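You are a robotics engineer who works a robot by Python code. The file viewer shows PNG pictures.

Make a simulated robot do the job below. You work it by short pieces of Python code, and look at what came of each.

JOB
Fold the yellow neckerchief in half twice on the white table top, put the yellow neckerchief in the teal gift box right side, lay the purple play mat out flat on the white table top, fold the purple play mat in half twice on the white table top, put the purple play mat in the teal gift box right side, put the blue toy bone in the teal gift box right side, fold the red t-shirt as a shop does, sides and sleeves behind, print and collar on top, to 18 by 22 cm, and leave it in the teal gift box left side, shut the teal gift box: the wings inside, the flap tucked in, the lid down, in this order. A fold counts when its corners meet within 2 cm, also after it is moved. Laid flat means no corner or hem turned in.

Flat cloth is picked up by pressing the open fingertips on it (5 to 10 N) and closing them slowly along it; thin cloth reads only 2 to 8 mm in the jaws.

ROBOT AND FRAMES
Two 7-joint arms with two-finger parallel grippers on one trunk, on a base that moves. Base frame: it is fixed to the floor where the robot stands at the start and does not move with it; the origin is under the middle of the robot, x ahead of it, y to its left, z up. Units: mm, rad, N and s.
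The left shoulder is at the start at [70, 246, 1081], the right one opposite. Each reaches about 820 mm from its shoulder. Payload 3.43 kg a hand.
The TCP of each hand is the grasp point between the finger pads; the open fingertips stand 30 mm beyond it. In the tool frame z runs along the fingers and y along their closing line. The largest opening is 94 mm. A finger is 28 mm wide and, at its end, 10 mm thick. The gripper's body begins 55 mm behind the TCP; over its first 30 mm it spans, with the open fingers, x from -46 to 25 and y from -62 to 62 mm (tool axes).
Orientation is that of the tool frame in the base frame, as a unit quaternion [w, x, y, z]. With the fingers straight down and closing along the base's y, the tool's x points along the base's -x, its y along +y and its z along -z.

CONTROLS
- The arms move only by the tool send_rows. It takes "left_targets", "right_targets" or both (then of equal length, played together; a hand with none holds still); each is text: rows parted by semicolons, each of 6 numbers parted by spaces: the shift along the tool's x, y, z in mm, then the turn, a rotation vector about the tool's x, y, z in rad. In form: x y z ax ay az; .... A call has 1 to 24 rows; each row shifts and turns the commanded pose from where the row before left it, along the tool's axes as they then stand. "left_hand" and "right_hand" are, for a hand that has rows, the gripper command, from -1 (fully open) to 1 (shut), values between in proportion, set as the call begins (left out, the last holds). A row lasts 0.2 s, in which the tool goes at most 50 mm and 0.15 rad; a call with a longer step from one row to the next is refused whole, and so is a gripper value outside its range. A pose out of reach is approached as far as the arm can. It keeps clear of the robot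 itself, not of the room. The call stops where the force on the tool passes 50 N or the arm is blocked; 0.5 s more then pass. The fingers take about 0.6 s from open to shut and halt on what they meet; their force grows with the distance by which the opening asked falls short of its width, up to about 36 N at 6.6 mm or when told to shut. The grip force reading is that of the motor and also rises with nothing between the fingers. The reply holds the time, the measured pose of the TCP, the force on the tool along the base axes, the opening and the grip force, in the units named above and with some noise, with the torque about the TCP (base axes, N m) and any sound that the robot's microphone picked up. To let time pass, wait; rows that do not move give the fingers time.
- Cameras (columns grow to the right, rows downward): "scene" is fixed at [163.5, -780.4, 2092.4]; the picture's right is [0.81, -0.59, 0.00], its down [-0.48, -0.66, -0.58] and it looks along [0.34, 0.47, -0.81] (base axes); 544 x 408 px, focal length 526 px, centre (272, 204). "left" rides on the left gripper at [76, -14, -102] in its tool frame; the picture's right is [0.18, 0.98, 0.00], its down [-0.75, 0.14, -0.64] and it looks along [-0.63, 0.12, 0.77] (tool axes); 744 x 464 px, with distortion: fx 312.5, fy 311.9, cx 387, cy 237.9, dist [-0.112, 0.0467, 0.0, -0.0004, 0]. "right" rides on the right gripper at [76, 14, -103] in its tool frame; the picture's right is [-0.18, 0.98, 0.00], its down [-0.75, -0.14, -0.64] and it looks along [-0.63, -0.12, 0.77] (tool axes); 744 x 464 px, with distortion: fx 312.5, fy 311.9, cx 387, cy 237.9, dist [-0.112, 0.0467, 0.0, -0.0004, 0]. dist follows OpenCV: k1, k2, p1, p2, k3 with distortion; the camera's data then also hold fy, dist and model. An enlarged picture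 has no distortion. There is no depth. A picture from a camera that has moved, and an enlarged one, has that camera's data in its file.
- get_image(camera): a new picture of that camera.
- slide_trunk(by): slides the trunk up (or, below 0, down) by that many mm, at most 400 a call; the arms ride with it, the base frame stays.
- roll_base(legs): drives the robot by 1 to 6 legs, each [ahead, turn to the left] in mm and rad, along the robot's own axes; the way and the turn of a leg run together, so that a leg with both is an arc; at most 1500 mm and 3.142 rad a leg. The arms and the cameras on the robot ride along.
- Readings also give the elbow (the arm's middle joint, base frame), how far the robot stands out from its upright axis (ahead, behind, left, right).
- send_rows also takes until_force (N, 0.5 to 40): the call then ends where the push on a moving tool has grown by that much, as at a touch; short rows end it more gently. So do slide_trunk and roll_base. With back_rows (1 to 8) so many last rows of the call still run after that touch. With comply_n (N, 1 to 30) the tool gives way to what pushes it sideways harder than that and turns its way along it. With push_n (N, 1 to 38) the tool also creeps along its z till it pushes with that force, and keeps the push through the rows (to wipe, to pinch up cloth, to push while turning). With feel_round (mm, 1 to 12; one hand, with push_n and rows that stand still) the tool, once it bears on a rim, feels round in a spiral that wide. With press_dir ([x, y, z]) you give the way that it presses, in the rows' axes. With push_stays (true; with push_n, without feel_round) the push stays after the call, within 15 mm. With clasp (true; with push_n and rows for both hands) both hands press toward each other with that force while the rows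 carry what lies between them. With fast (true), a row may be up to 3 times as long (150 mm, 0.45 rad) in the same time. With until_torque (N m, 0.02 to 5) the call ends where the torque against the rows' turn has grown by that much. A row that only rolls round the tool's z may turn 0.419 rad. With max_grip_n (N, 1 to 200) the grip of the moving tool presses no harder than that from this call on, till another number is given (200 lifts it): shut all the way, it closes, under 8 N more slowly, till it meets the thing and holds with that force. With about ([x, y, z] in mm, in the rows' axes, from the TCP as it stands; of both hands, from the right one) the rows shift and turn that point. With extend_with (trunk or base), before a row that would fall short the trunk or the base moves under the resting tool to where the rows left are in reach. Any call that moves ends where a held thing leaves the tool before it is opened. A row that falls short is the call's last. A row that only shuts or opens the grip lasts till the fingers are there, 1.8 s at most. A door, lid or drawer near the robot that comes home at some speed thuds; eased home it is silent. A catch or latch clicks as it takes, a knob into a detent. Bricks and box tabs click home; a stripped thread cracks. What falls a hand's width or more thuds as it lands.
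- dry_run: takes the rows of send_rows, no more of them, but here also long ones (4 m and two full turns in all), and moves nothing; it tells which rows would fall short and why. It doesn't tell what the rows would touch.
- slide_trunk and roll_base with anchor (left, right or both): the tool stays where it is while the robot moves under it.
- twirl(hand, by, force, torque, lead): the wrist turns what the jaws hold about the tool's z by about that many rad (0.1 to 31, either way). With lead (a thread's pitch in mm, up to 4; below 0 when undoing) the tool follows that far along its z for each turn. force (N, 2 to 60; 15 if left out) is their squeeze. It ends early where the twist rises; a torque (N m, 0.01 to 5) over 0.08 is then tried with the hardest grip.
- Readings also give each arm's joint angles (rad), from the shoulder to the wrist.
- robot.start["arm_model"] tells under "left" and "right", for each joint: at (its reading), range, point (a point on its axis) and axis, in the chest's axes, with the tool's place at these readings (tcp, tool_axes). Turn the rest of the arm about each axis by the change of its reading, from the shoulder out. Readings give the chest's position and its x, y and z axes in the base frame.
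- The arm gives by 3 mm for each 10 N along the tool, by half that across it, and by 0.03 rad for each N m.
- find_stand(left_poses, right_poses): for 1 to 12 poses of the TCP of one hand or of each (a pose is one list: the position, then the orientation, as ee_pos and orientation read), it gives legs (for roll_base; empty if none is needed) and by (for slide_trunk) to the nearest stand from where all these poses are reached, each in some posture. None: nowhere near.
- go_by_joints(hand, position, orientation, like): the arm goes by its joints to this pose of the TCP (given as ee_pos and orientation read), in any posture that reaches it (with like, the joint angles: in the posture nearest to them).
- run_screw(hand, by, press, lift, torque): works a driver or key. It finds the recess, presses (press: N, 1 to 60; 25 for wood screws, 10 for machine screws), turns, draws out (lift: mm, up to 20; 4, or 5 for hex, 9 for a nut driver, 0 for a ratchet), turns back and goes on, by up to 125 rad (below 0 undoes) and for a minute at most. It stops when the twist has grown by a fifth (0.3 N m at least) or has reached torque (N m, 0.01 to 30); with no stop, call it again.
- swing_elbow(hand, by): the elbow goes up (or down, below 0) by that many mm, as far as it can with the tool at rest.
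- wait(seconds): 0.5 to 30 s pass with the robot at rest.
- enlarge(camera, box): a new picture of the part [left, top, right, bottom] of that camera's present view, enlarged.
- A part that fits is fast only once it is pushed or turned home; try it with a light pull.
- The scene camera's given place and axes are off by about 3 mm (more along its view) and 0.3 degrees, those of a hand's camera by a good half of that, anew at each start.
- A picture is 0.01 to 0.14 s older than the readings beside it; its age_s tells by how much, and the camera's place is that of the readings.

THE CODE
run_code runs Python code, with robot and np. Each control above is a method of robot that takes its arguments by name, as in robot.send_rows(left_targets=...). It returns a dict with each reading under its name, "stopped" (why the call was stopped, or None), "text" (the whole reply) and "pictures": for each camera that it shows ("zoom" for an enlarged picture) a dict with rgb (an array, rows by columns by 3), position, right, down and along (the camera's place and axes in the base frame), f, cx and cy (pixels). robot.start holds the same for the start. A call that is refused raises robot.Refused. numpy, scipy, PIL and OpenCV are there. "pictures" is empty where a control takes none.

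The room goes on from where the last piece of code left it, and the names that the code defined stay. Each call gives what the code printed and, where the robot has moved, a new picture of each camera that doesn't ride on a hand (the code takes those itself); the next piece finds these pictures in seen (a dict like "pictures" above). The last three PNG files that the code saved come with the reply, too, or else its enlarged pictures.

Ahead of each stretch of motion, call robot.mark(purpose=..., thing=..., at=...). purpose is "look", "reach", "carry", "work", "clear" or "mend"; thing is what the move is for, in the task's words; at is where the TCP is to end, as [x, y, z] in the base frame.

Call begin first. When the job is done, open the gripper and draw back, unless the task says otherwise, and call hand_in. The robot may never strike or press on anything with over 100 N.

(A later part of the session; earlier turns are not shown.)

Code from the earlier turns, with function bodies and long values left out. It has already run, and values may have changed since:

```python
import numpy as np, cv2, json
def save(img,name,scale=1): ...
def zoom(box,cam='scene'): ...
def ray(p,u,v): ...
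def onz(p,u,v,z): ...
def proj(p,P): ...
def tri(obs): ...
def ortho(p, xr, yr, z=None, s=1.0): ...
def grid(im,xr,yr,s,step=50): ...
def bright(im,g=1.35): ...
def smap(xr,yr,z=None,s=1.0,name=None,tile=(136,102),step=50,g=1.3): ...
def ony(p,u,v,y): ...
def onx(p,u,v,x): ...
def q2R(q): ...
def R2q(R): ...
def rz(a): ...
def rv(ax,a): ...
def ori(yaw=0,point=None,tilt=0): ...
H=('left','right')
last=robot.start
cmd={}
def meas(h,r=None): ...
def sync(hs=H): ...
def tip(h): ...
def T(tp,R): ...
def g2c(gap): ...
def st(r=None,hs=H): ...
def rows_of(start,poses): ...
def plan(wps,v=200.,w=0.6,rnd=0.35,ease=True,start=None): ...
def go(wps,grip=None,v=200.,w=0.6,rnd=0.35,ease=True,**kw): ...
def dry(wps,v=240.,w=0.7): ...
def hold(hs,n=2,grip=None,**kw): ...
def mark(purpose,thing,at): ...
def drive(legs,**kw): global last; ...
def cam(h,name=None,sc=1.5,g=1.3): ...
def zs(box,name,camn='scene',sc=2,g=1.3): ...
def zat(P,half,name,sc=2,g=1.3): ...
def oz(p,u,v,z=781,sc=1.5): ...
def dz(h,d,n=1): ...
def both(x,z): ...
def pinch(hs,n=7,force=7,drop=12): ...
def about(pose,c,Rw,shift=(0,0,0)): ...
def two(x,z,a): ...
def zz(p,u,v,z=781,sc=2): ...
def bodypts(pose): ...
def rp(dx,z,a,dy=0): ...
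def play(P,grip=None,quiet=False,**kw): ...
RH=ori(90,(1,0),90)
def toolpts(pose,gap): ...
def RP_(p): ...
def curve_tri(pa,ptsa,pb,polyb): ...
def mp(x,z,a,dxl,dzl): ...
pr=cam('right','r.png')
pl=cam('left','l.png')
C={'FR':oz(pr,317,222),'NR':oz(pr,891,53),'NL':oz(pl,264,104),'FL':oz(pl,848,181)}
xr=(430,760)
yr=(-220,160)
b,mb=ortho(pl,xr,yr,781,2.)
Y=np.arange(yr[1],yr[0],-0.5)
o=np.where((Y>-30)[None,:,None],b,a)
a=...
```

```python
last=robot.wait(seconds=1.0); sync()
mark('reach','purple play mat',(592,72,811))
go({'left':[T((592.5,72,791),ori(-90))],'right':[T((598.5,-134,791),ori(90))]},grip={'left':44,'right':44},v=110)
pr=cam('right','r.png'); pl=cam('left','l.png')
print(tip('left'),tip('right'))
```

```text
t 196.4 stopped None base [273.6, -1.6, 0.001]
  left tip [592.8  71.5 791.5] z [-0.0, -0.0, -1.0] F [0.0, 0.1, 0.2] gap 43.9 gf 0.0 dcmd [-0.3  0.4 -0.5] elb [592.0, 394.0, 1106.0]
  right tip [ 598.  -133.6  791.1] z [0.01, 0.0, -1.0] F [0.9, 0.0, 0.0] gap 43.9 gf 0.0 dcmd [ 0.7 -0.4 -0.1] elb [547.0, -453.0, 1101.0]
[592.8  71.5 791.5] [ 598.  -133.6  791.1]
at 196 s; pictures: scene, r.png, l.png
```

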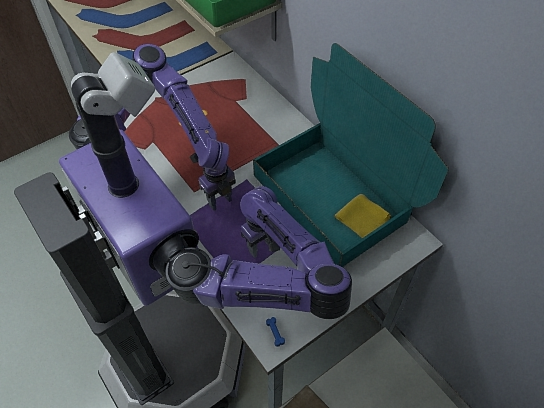

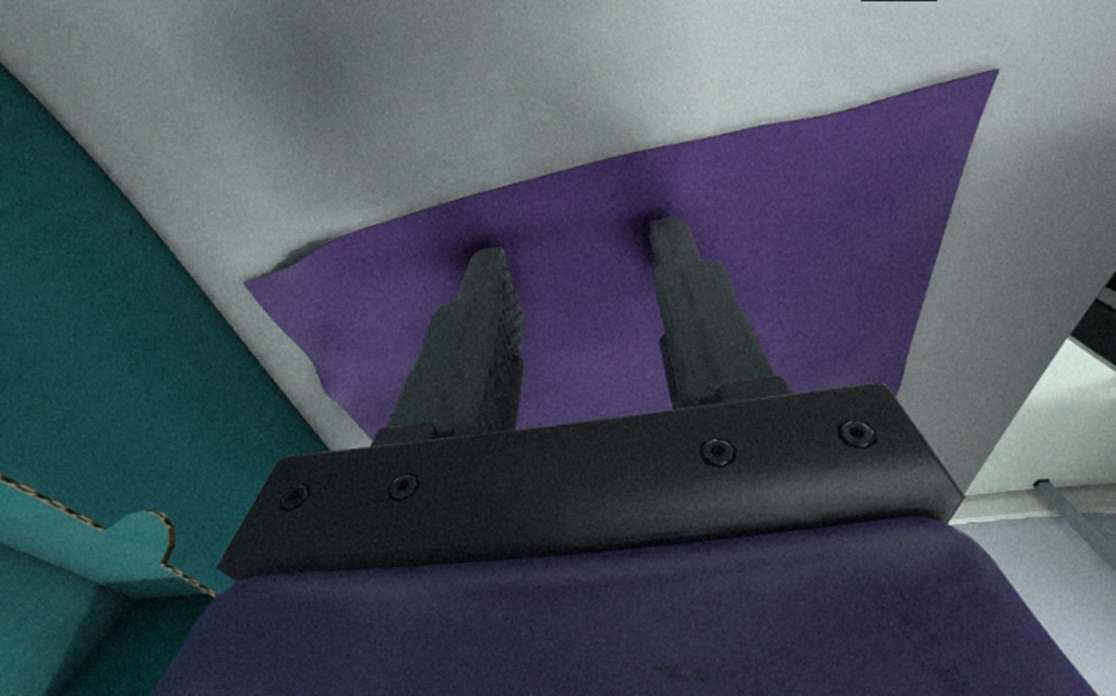

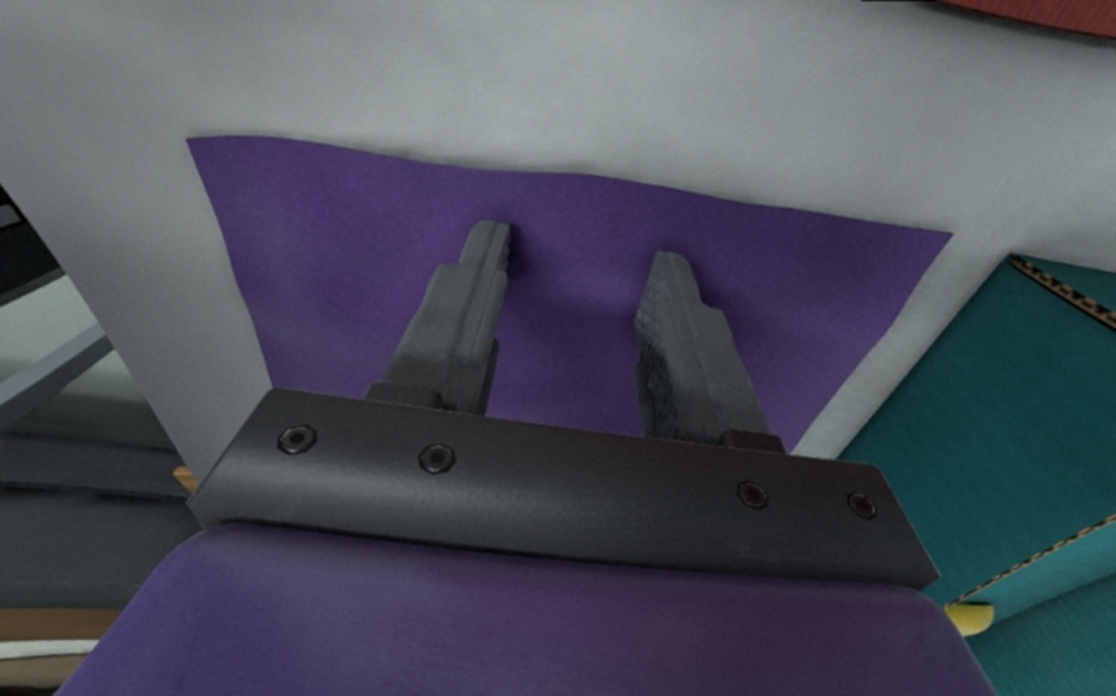

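```python
C={'FR':oz(pr,244,283),'NR':oz(pr,999,69),'NL':oz(pl,187,139),'FL':oz(pl,952,233)}
for k in C: print(k,C[k].round(1))
print((C['FR']+C['NR'])/2,(C['FL']+C['NL'])/2)
mark('work','purple play mat',(595,-30,811))
pinch(H,drop=14)
sync()
pr=cam('right','r.png'); pl=cam('left','l.png')
```

```text
FR [ 722.5 -149.1  781. ]
NR [ 474.4 -173.   781. ]
NL [468.8  92.4 781. ]
FL [714.6 107.8 781. ]
[ 598.5 -161.1  781. ] [591.7 100.1 781. ]
touch [array([592.8,  71.6, 782.3]), array([ 598.1, -133.5,  781.8])] True
t 201.5 stopped None base [273.6, -1.6, 0.001]
  left tip [592.2  71.4 781.4] z [-0.0, -0.0, -1.0] F [0.2, 0.8, 6.3] gap 2.2 gf 35.8 dcmd [0. 0. 0.] elb [594.0, 393.0, 1098.0]
  right tip [ 597.8 -133.9  781.4] z [0.01, -0.0, -1.0] F [1.5, -0.3, 8.6] gap 2.4 gf 35.9 dcmd [0. 0. 0.] elb [549.0, -452.0, 1094.0]
at 201 s; pictures: scene, r.png, l.png
```

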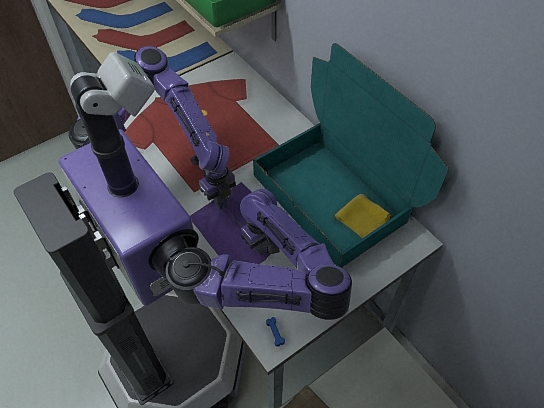

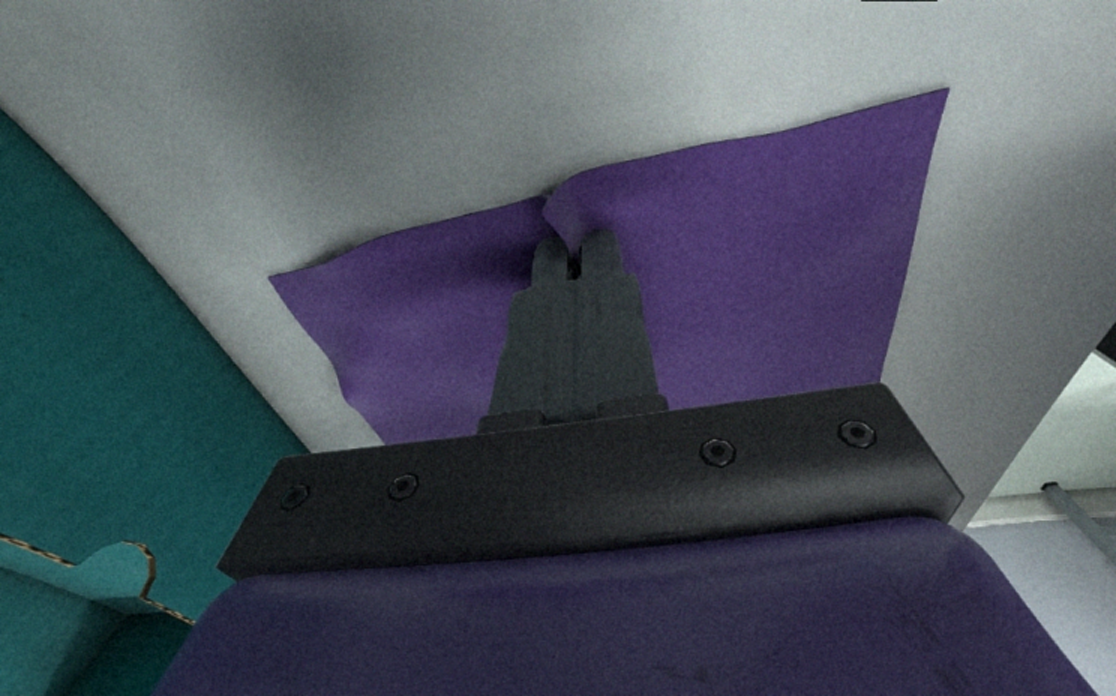

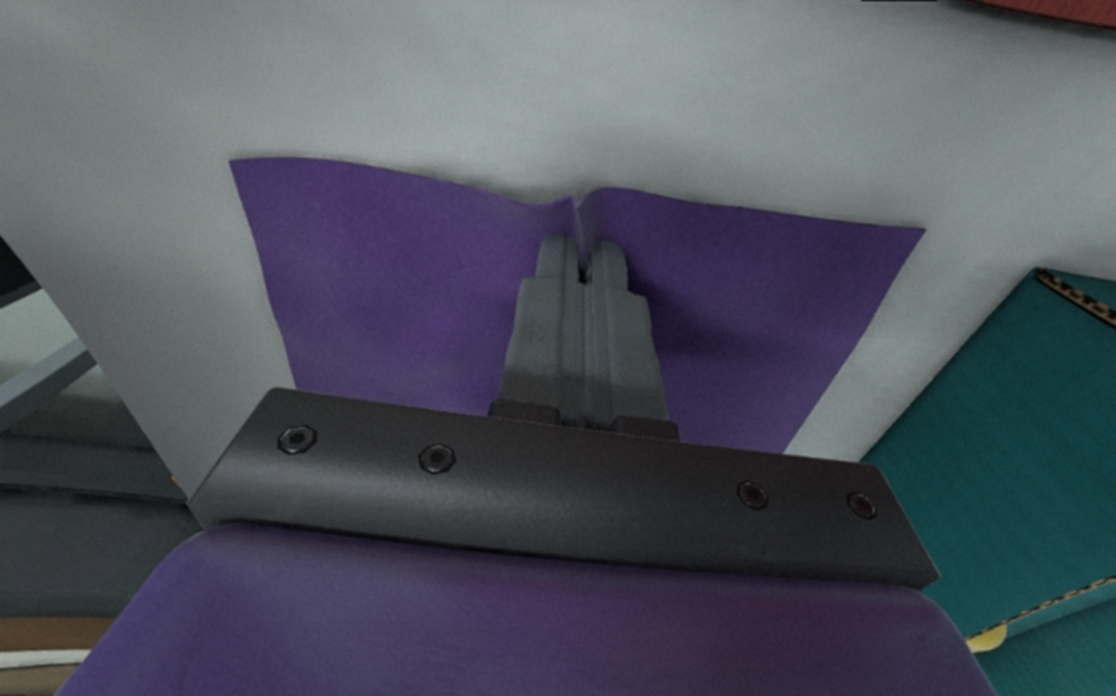

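```python
C={'FR':oz(pr,268,277),'NR':oz(pr,949,87),'NL':oz(pl,229,160),'FL':oz(pl,925,229)}
for k in C: print(k,C[k].round(1))
print((C['FR']+C['NR'])/2,(C['FL']+C['NL'])/2)
mark('work','purple play mat',(540,-30,932))
yl,yr_=72.0,-134.4
go({'left':[T((588,yl,830),ori(-90)),T((560,yl,895),ori(-90)),T((536,yl,902),ori(-90))],
    'right':[T((592,yr_,830),ori(90)),T((561,yr_,895),ori(90)),T((536,yr_,902),ori(90))]},v=110)
pr=cam('right','r.png'); pl=cam('left','l.png')
_=zat((540,-30,850),60,'z.png')
```

```text
FR [ 702.8 -154.6  781. ]
NR [ 492.3 -173.3  781. ]
NL [486.   92.1 781. ]
FL [694.5 109.8 781. ]
[ 597.6 -164.   781. ] [590.2 101.  781. ]
t 203.2 stopped None base [273.6, -1.6, 0.001]
  left tip [562.3  71.9 887. ] z [0.0, 0.0, -1.0] F [-0.2, 0.2, 0.1] gap 2.2 gf 35.7 dcmd [-26.3   0.1  15. ] elb [574.0, 402.0, 1166.0]
  right tip [ 570.3 -134.4  878.1] z [-0.01, 0.0, -1.0] F [0.7, 0.2, -0.3] gap 2.2 gf 35.6 dcmd [-34.6   0.1  23.9] elb [526.0, -464.0, 1146.0]
!! ['left', 'right'] None ['chest position: [273.6, 0.0, 1082.3]', 'chest axes: [[1.0, 0.0015, -0.0003], [-0.0015, 1.0, 0.0001], [0.0003, -0.0001, 1.0]]']
>> ['right hand out of reach, approached as far as the arm can: row 6 (row 6: joint 4 at its end (1 is at the shoulder); short by 11.0 mm and 0.0 rad)']
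at 204 s; pictures: scene, r.png, l.png, z.png
```

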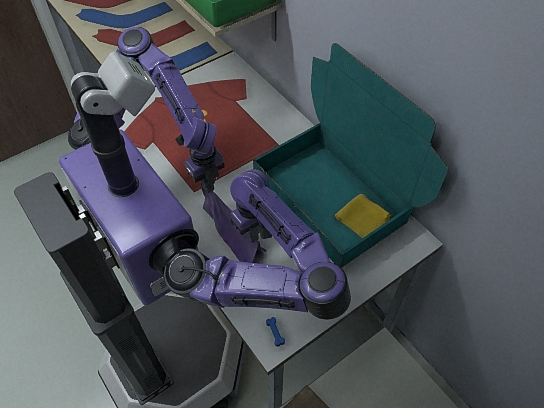

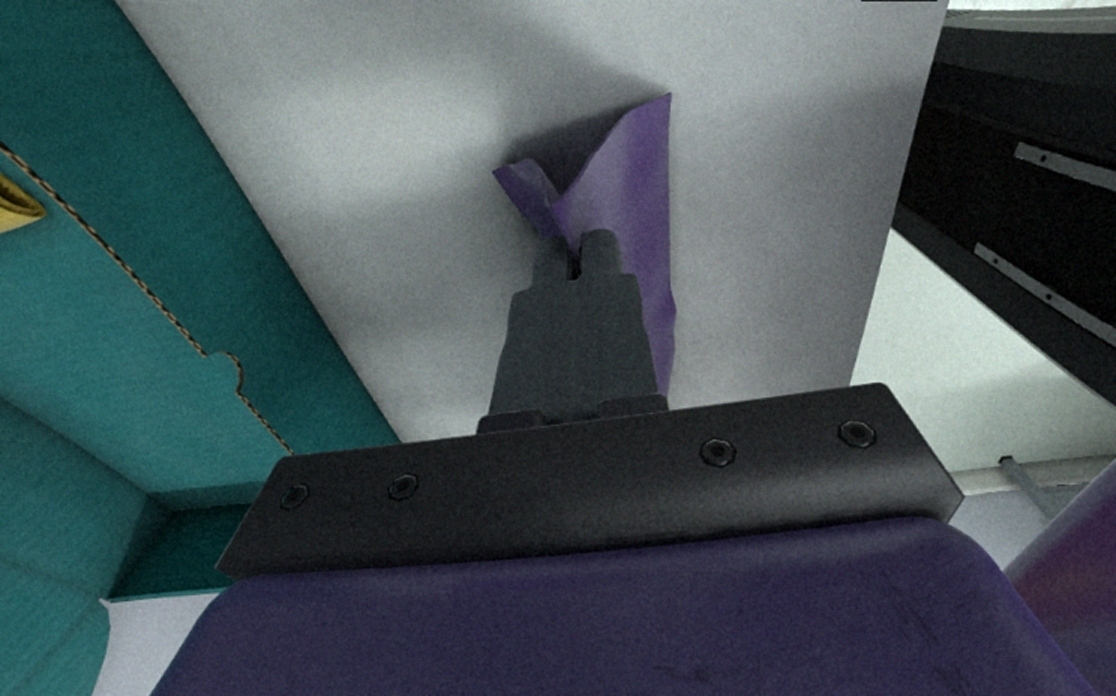

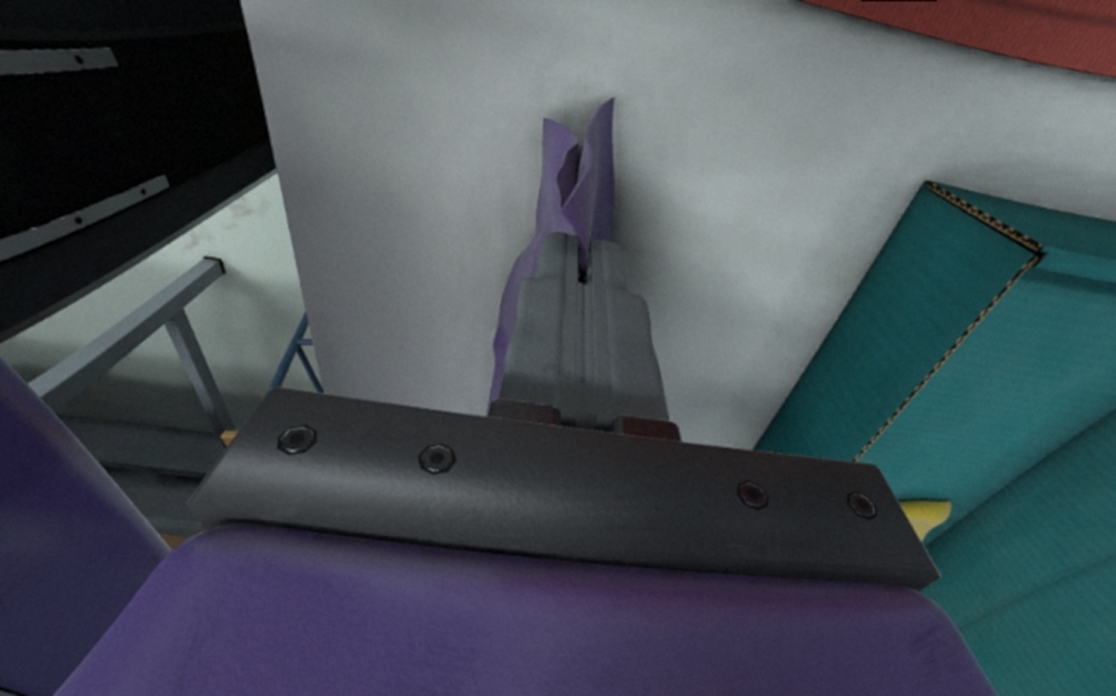

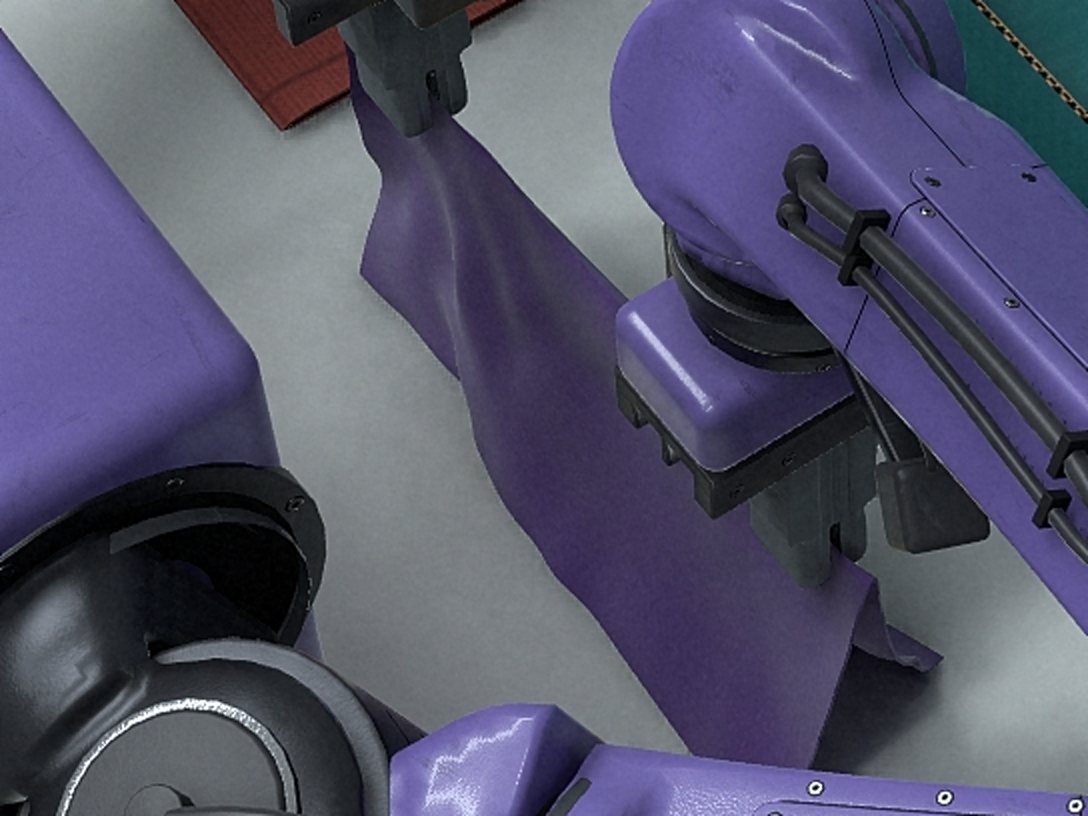

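```python
def dryq(W,shift=(0,0,0),start=None):
    sh=np.array(shift,float)
    a={h+'_targets':'; '.join(rows_of(cmd[h],[(p+sh,R) for p,R in W[h]])) for h in W}
    r=robot.dry_run(**a); return r['text'][:420].replace('\n',' | ')
for bx in (17,50,80,128):
    s=273.6-bx
    W={'left':[T((480,150,900),ori(-90))]*7,
       'right':[T((450,-90,840),ori(20)),T((352,-80,790),ori(55,(1,0),15)),T((358,-58,728),ori(82,(1,0),42)),T((355,-55,745),ori(90,(1,0),70)),T((350,-55,776),RH),T((401,-55,783),RH),T((412,-55,822),RP_(62))]}
    print(bx,'flat',dryq(W,(s,0,0)))
    W={'left':[T((560,40,850),ori(-140)),T((535,-32,790),ori(-180,(-1,0),8)),T((535,-100,905),ori(-180,(-1,0),8)),T((535,40,789),ori(-180,(-1,0),8))],
       'right':[T((450,-100,850),ori(40)),T((449,-32,790),ori(0,(1,0),8)),T((449,-100,905),ori(0,(1,0),8)),T((449,40,789),ori(0,(1,0),8))]}
    print(bx,'fold2',dryq(W,(s,0,0)))
    W={'right':[T((560,-100,850),ori(140)),T((535,-32,790),ori(180,(-1,0),8)),T((535,-100,905),ori(180,(-1,0),8)),T((535,40,789),ori(180,(-1,0),8))],
       'left':[T((450,40,850),ori(-40)),T((449,-32,790),ori(0,(1,0),8)),T((449,-100,905),ori(0,(1,0),8)),T((449,40,789),ori(0,(1,0),8))]}
    print(bx,'fold2b',dryq(W,(s,0,0)))
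```

```text
17 flat every row is in reach
17 fold2 every row is in reach
17 fold2b every row is in reach
50 flat right hand would fall short: row 3, 4, 5, 6, 7 (row 3: the arm would meet the robot's body; short by 20.0 mm and 0.192 rad; the last pose is in reach with the trunk moved by 50.0 mm; with extend_with the robot looks for a place from which the rows are in reach)
50 fold2 every row is in reach
50 fold2b every row is in reach
80 flat right hand would fall short: row 2, 3, 4, 5, 6, 7 (row 2: joint 4 at its end (1 is at the shoulder); short by 25.0 mm and 0.14 rad; the last pose is in reach with the trunk moved by 100.0 mm; with extend_with the robot looks for a place from which the rows are in reach)
80 fold2 every row is in reach
80 fold2b every row is in reach
128 flat right hand would fall short: row 2, 3, 4, 5, 6, 7 (row 2: joint 4 at its end (1 is at the shoulder); short by 70.0 mm and 0.384 rad; the last pose is in reach with the trunk moved by 100.0 mm; with extend_with the robot looks for a place from which the rows are in reach)
128 fold2 every row is in reach
128 fold2b every row is in reach
at 204 s; pictures: scene
```

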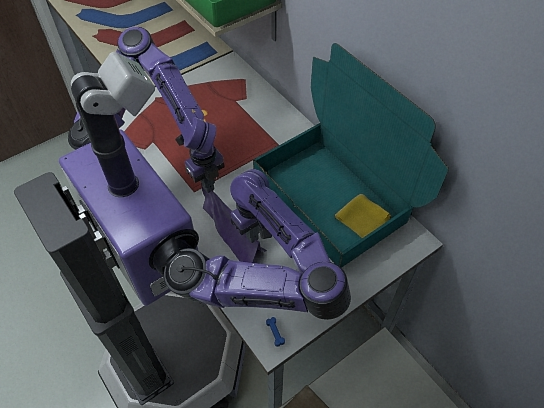

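```python
sync()
W={'left':[T((582,72.5,910),ori(-90))],'right':[T((582,-134.4,910),ori(90))]}
print(dryq(W))
mark('work','purple play mat',(582,-30,940))
go(W,v=70)
mark('carry','purple play mat',(326,-30,940))
drive([[-256,0]])
pr=cam('right','r.png'); pl=cam('left','l.png')
_=zat((330,-30,850),60,'z.png')
```

```text
every row is in reach
t 204.8 stopped None base [273.6, -1.6, 0.001]
  left tip [582.   72.4 909.6] z [0.0, 0.0, -1.0] F [-0.4, 0.7, 0.0] gap 2.2 gf 36.0 dcmd [0.1 0.1 0.4] elb [569.0, 404.0, 1177.0]
  right tip [ 582.  -133.9  910.2] z [-0.0, -0.0, -1.0] F [0.5, 0.3, -0.3] gap 2.2 gf 36.2 dcmd [ 0.  -0.5 -0.2] elb [521.0, -462.0, 1164.0]
t 207.1 stopped None base [21.1, 0.2, -0.001]
  left tip [325.2  71.5 910.2] z [0.0, 0.0, -1.0] F [0.0, 0.1, -0.1] gap 2.2 gf 35.9 dcmd [0. 0. 0.] elb [313.0, 403.0, 1177.0]
  right tip [ 324.  -135.1  910.4] z [0.01, -0.0, -1.0] F [0.7, 0.0, -0.2] gap 2.2 gf 35.9 dcmd [0. 0. 0.] elb [262.0, -463.0, 1164.0]
at 209 s; pictures: scene, r.png, l.png, z.png
```

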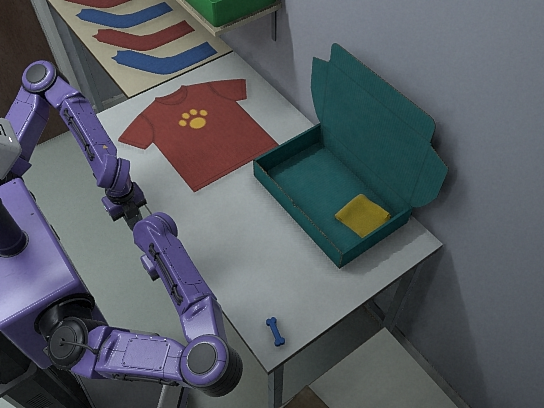

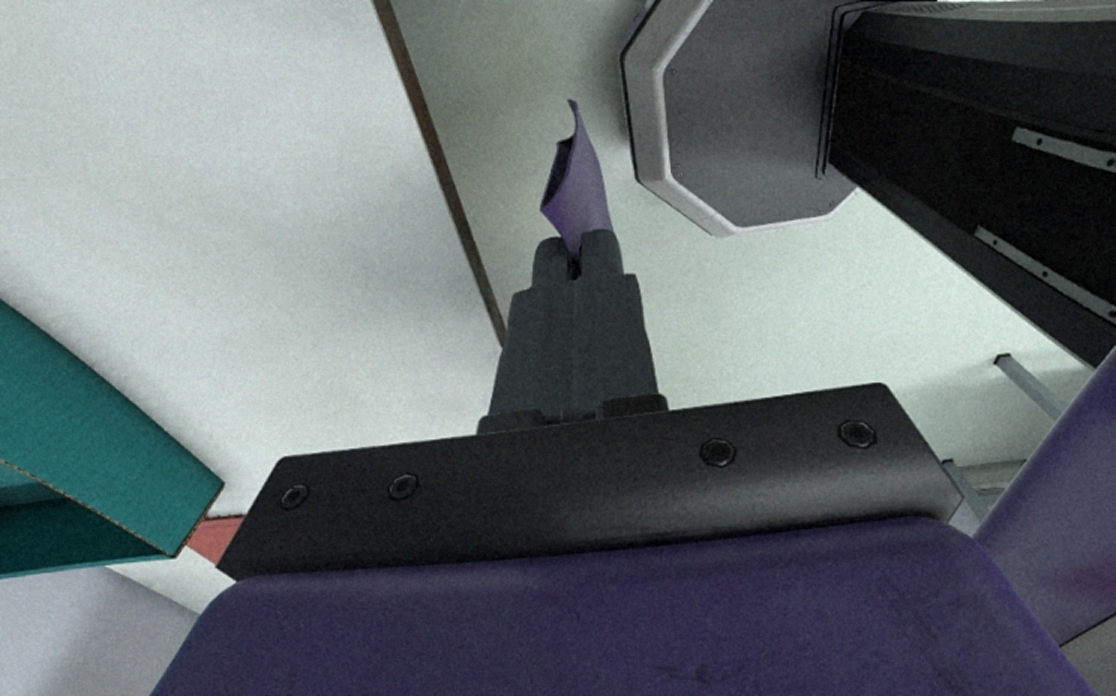

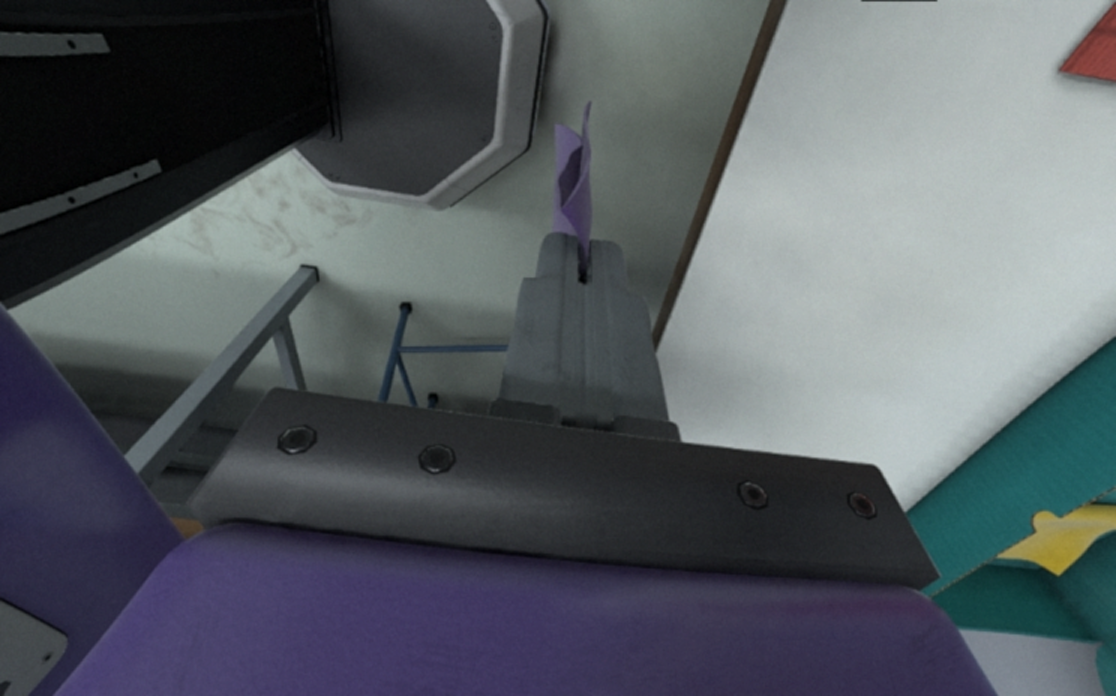

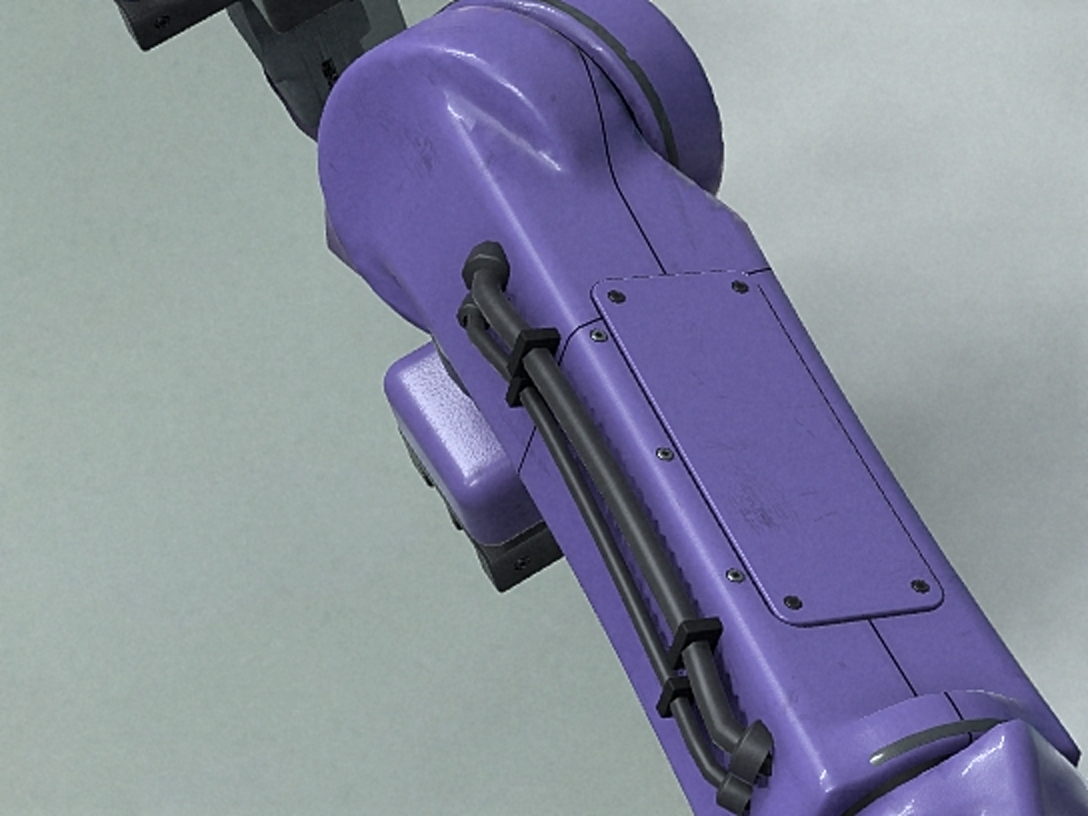

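```python
a=zs([320,50,450,170],'a.png','right',sc=1.5,g=1.6); b=zs([320,50,450,170],'b.png','left',sc=1.5,g=1.4)
for p,uv in ((pl,(590,101)),(pl,(556,125)),(pr,(570,100)),(pr,(557,143))):
    print(oz(p,*uv,z=806).round(1))
print(a['rgb'].shape)
```

```text
[323.9 105.6 806. ]
[310.2  92.2 806. ]
[ 323.4 -169.6  806. ]
[ 333.6 -151.7  806. ]
(462, 744, 3)
at 209 s; pictures: a.png, b.png
```

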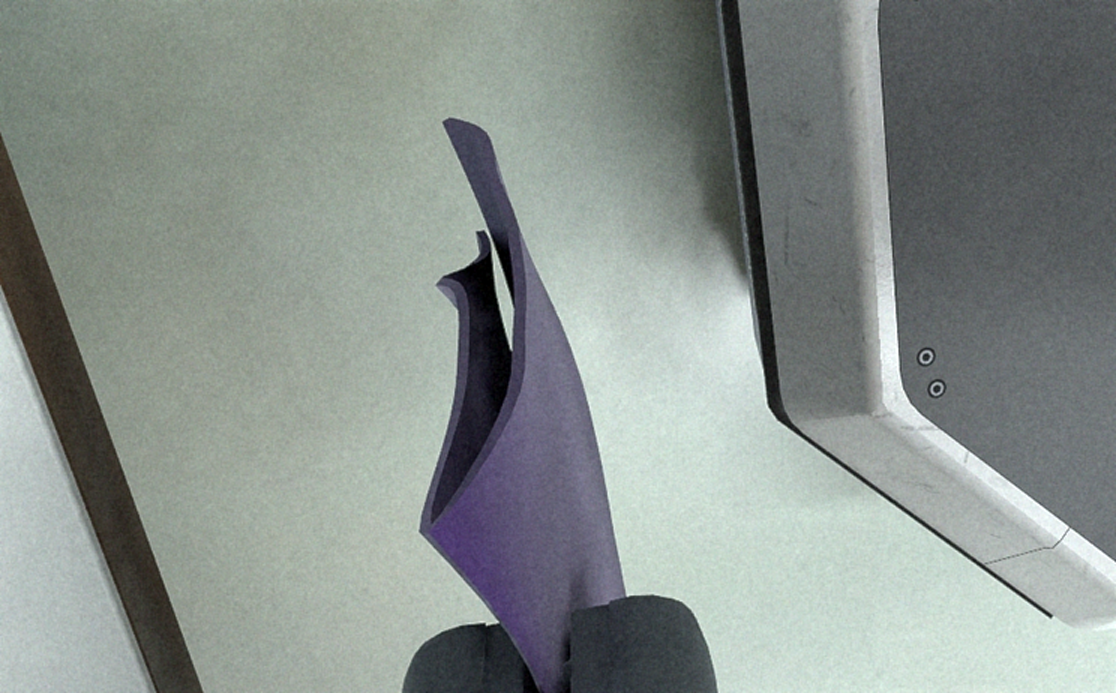

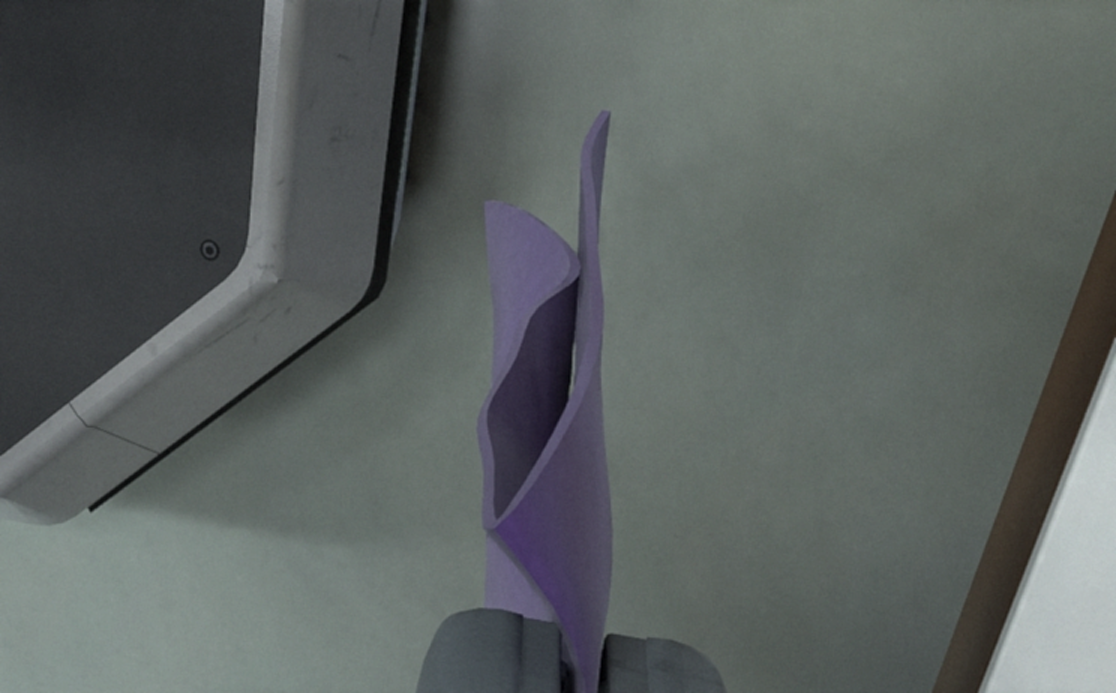

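```python
path=[(408,907),(436,893),(494,840),(546,790)]
W={'left':[T((x,72.0,z),ori(-90)) for x,z in path],'right':[T((x,-134.8,z),ori(90)) for x,z in path]}
print(dryq(W))
mark('work','purple play mat',(546,-31,820))
go(W,v=[130,90,80,70])
pr=cam('right','r.png'); pl=cam('left','l.png')
```

```text
every row is in reach
t 212.5 stopped None base [21.0, 0.2, -0.001]
  left tip [546.8  72.1 789.4] z [-0.0, 0.0, -1.0] F [-0.3, 0.2, 1.2] gap 2.4 gf 36.3 dcmd [-0.8 -0.1  0.6] elb [362.0, 343.0, 1079.0]
  right tip [ 546.1 -134.7  789.2] z [0.0, -0.0, -1.0] F [0.5, -0.1, 0.4] gap 2.4 gf 35.8 dcmd [-0.1 -0.1  0.8] elb [340.0, -388.0, 1088.0]
at 213 s; pictures: scene, r.png, l.png
```

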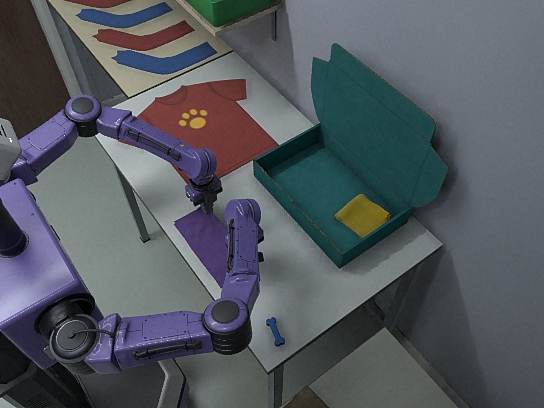

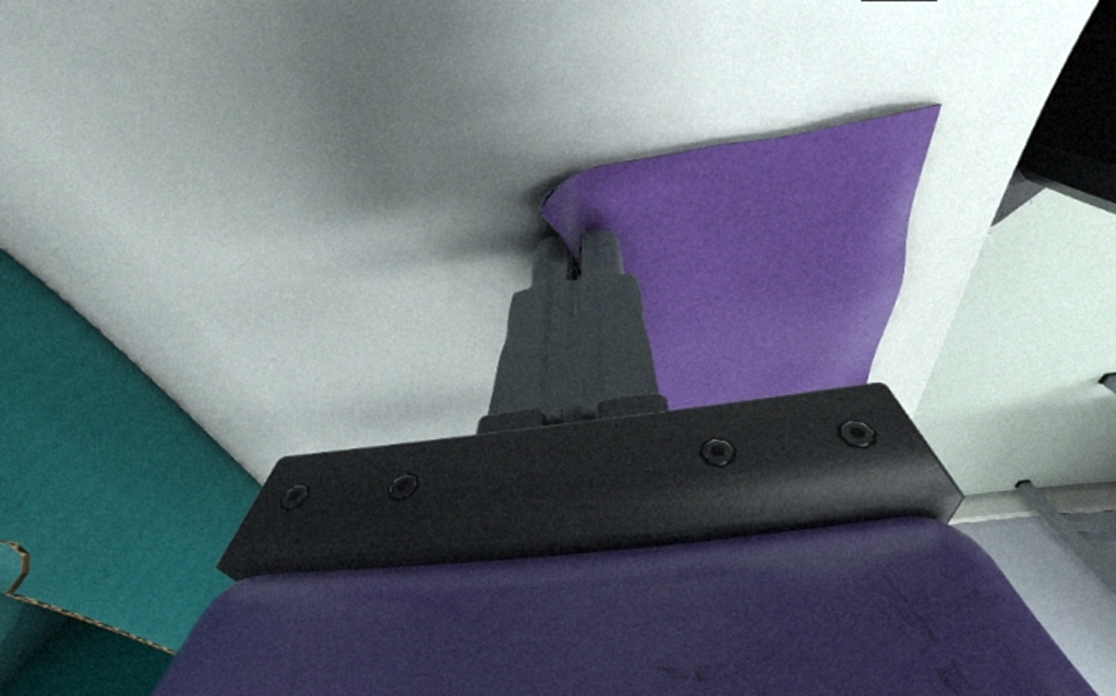

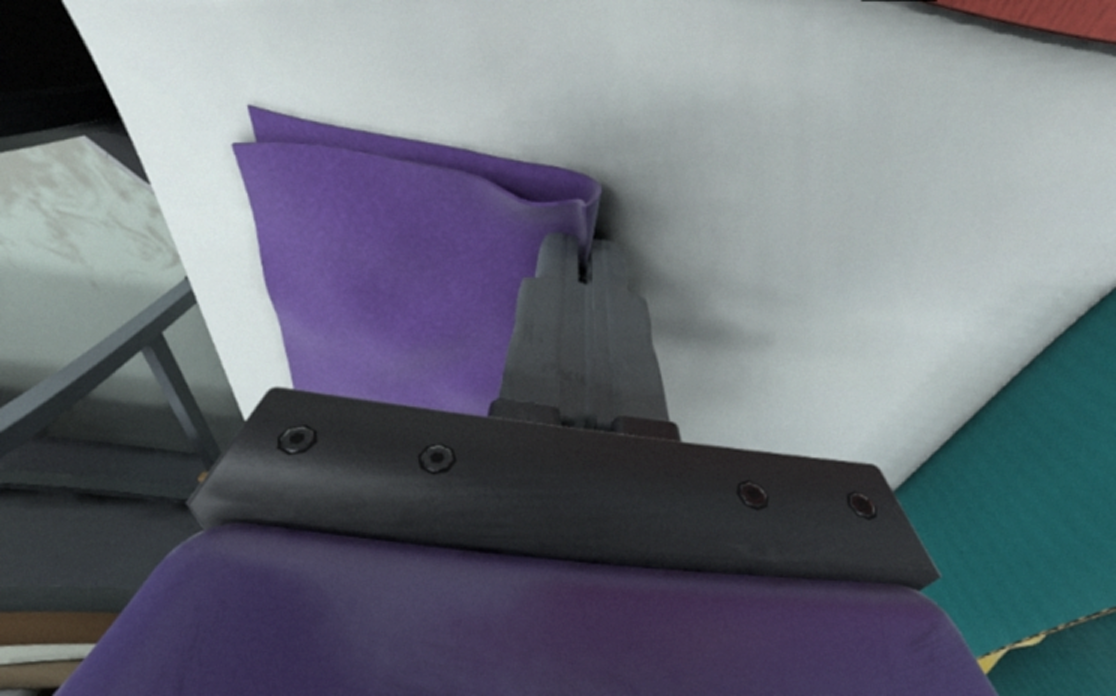

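```python
print('L low',oz(pl,248,105,781).round(1),'L up',oz(pl,232,144,784).round(1),'R up',oz(pr,941,103,784).round(1))
a=zs([500,40,680,220],'a.png','right',sc=1.5,g=1.3)
_=zat((460,20,781),40,'z.png')
```

```text
L low [444.5 106.  781. ] L up [439.   95.3 784. ] R up [ 438.  -169.6  784. ]
at 213 s; pictures: a.png, z.png
```

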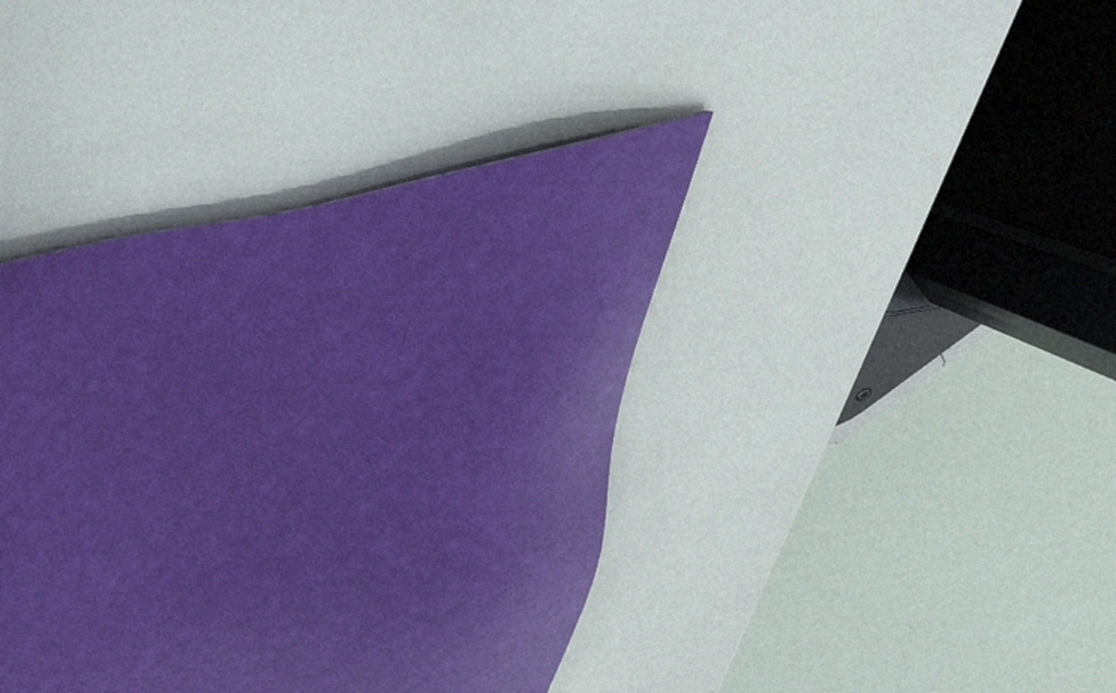

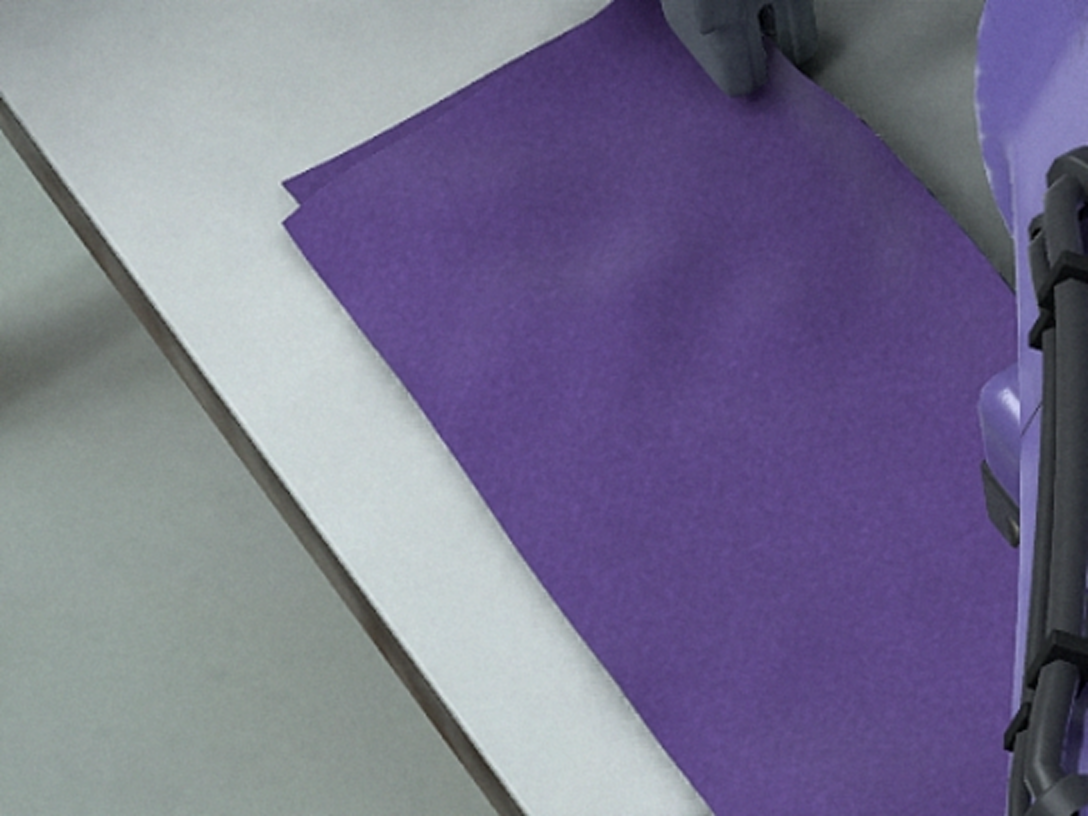

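```python
mark('clear','purple play mat',(575,-31,860))
W={'left':[T((555,72,791),ori(-90)),T((572,72,812),ori(-90))],'right':[T((555,-134.8,791),ori(90)),T((572,-134.8,812),ori(90))]}
W2={'left':[T((540,80,835),ori(-55)),T((466,90,815),ori(0))],'right':[T((560,-160,845),ori(100)),T((540,-185,850),ori(110))]}
print(dryq({h:W[h]+W2[h] for h in W}))
go(W,grip={'left':26,'right':26},v=[25,70])
mark('reach','purple play mat',(466,90,845))
go(W2,grip={'left':22,'right':44},v=150,w=0.7)
pr=cam('right','r.png'); pl=cam('left','l.png')
_=zat((490,-30,781),60,'z.png')
```

```text
every row is in reach
t 214.1 stopped None base [21.0, 0.2, -0.001]
  left tip [572.8  72.3 811. ] z [-0.0, 0.0, -1.0] F [-0.4, 0.2, 0.0] gap 26.4 gf 0.1 dcmd [-0.8 -0.3  1. ] elb [366.0, 330.0, 1088.0]
  right tip [ 572.7 -134.6  811.1] z [0.0, -0.0, -1.0] F [0.3, 0.1, 0.0] gap 26.4 gf 0.1 dcmd [-0.7 -0.2  0.9] elb [347.0, -374.0, 1097.0]
t 217.3 stopped None base [21.0, 0.2, -0.001]
  left tip [467.   90.7 814.4] z [0.0, 0.0, -1.0] F [0.1, 0.1, 0.4] gap 22.3 gf 0.0 dcmd [-0.9 -0.6  0.6] elb [337.0, 374.0, 1158.0]
  right tip [ 540.2 -184.9  849.5] z [0.0, 0.0, -1.0] F [0.9, 0.3, -0.2] gap 44.4 gf 0.1 dcmd [-0.2 -0.1  0.5] elb [312.0, -429.0, 1106.0]
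at 217 s; pictures: scene, r.png, l.png, z.png
```

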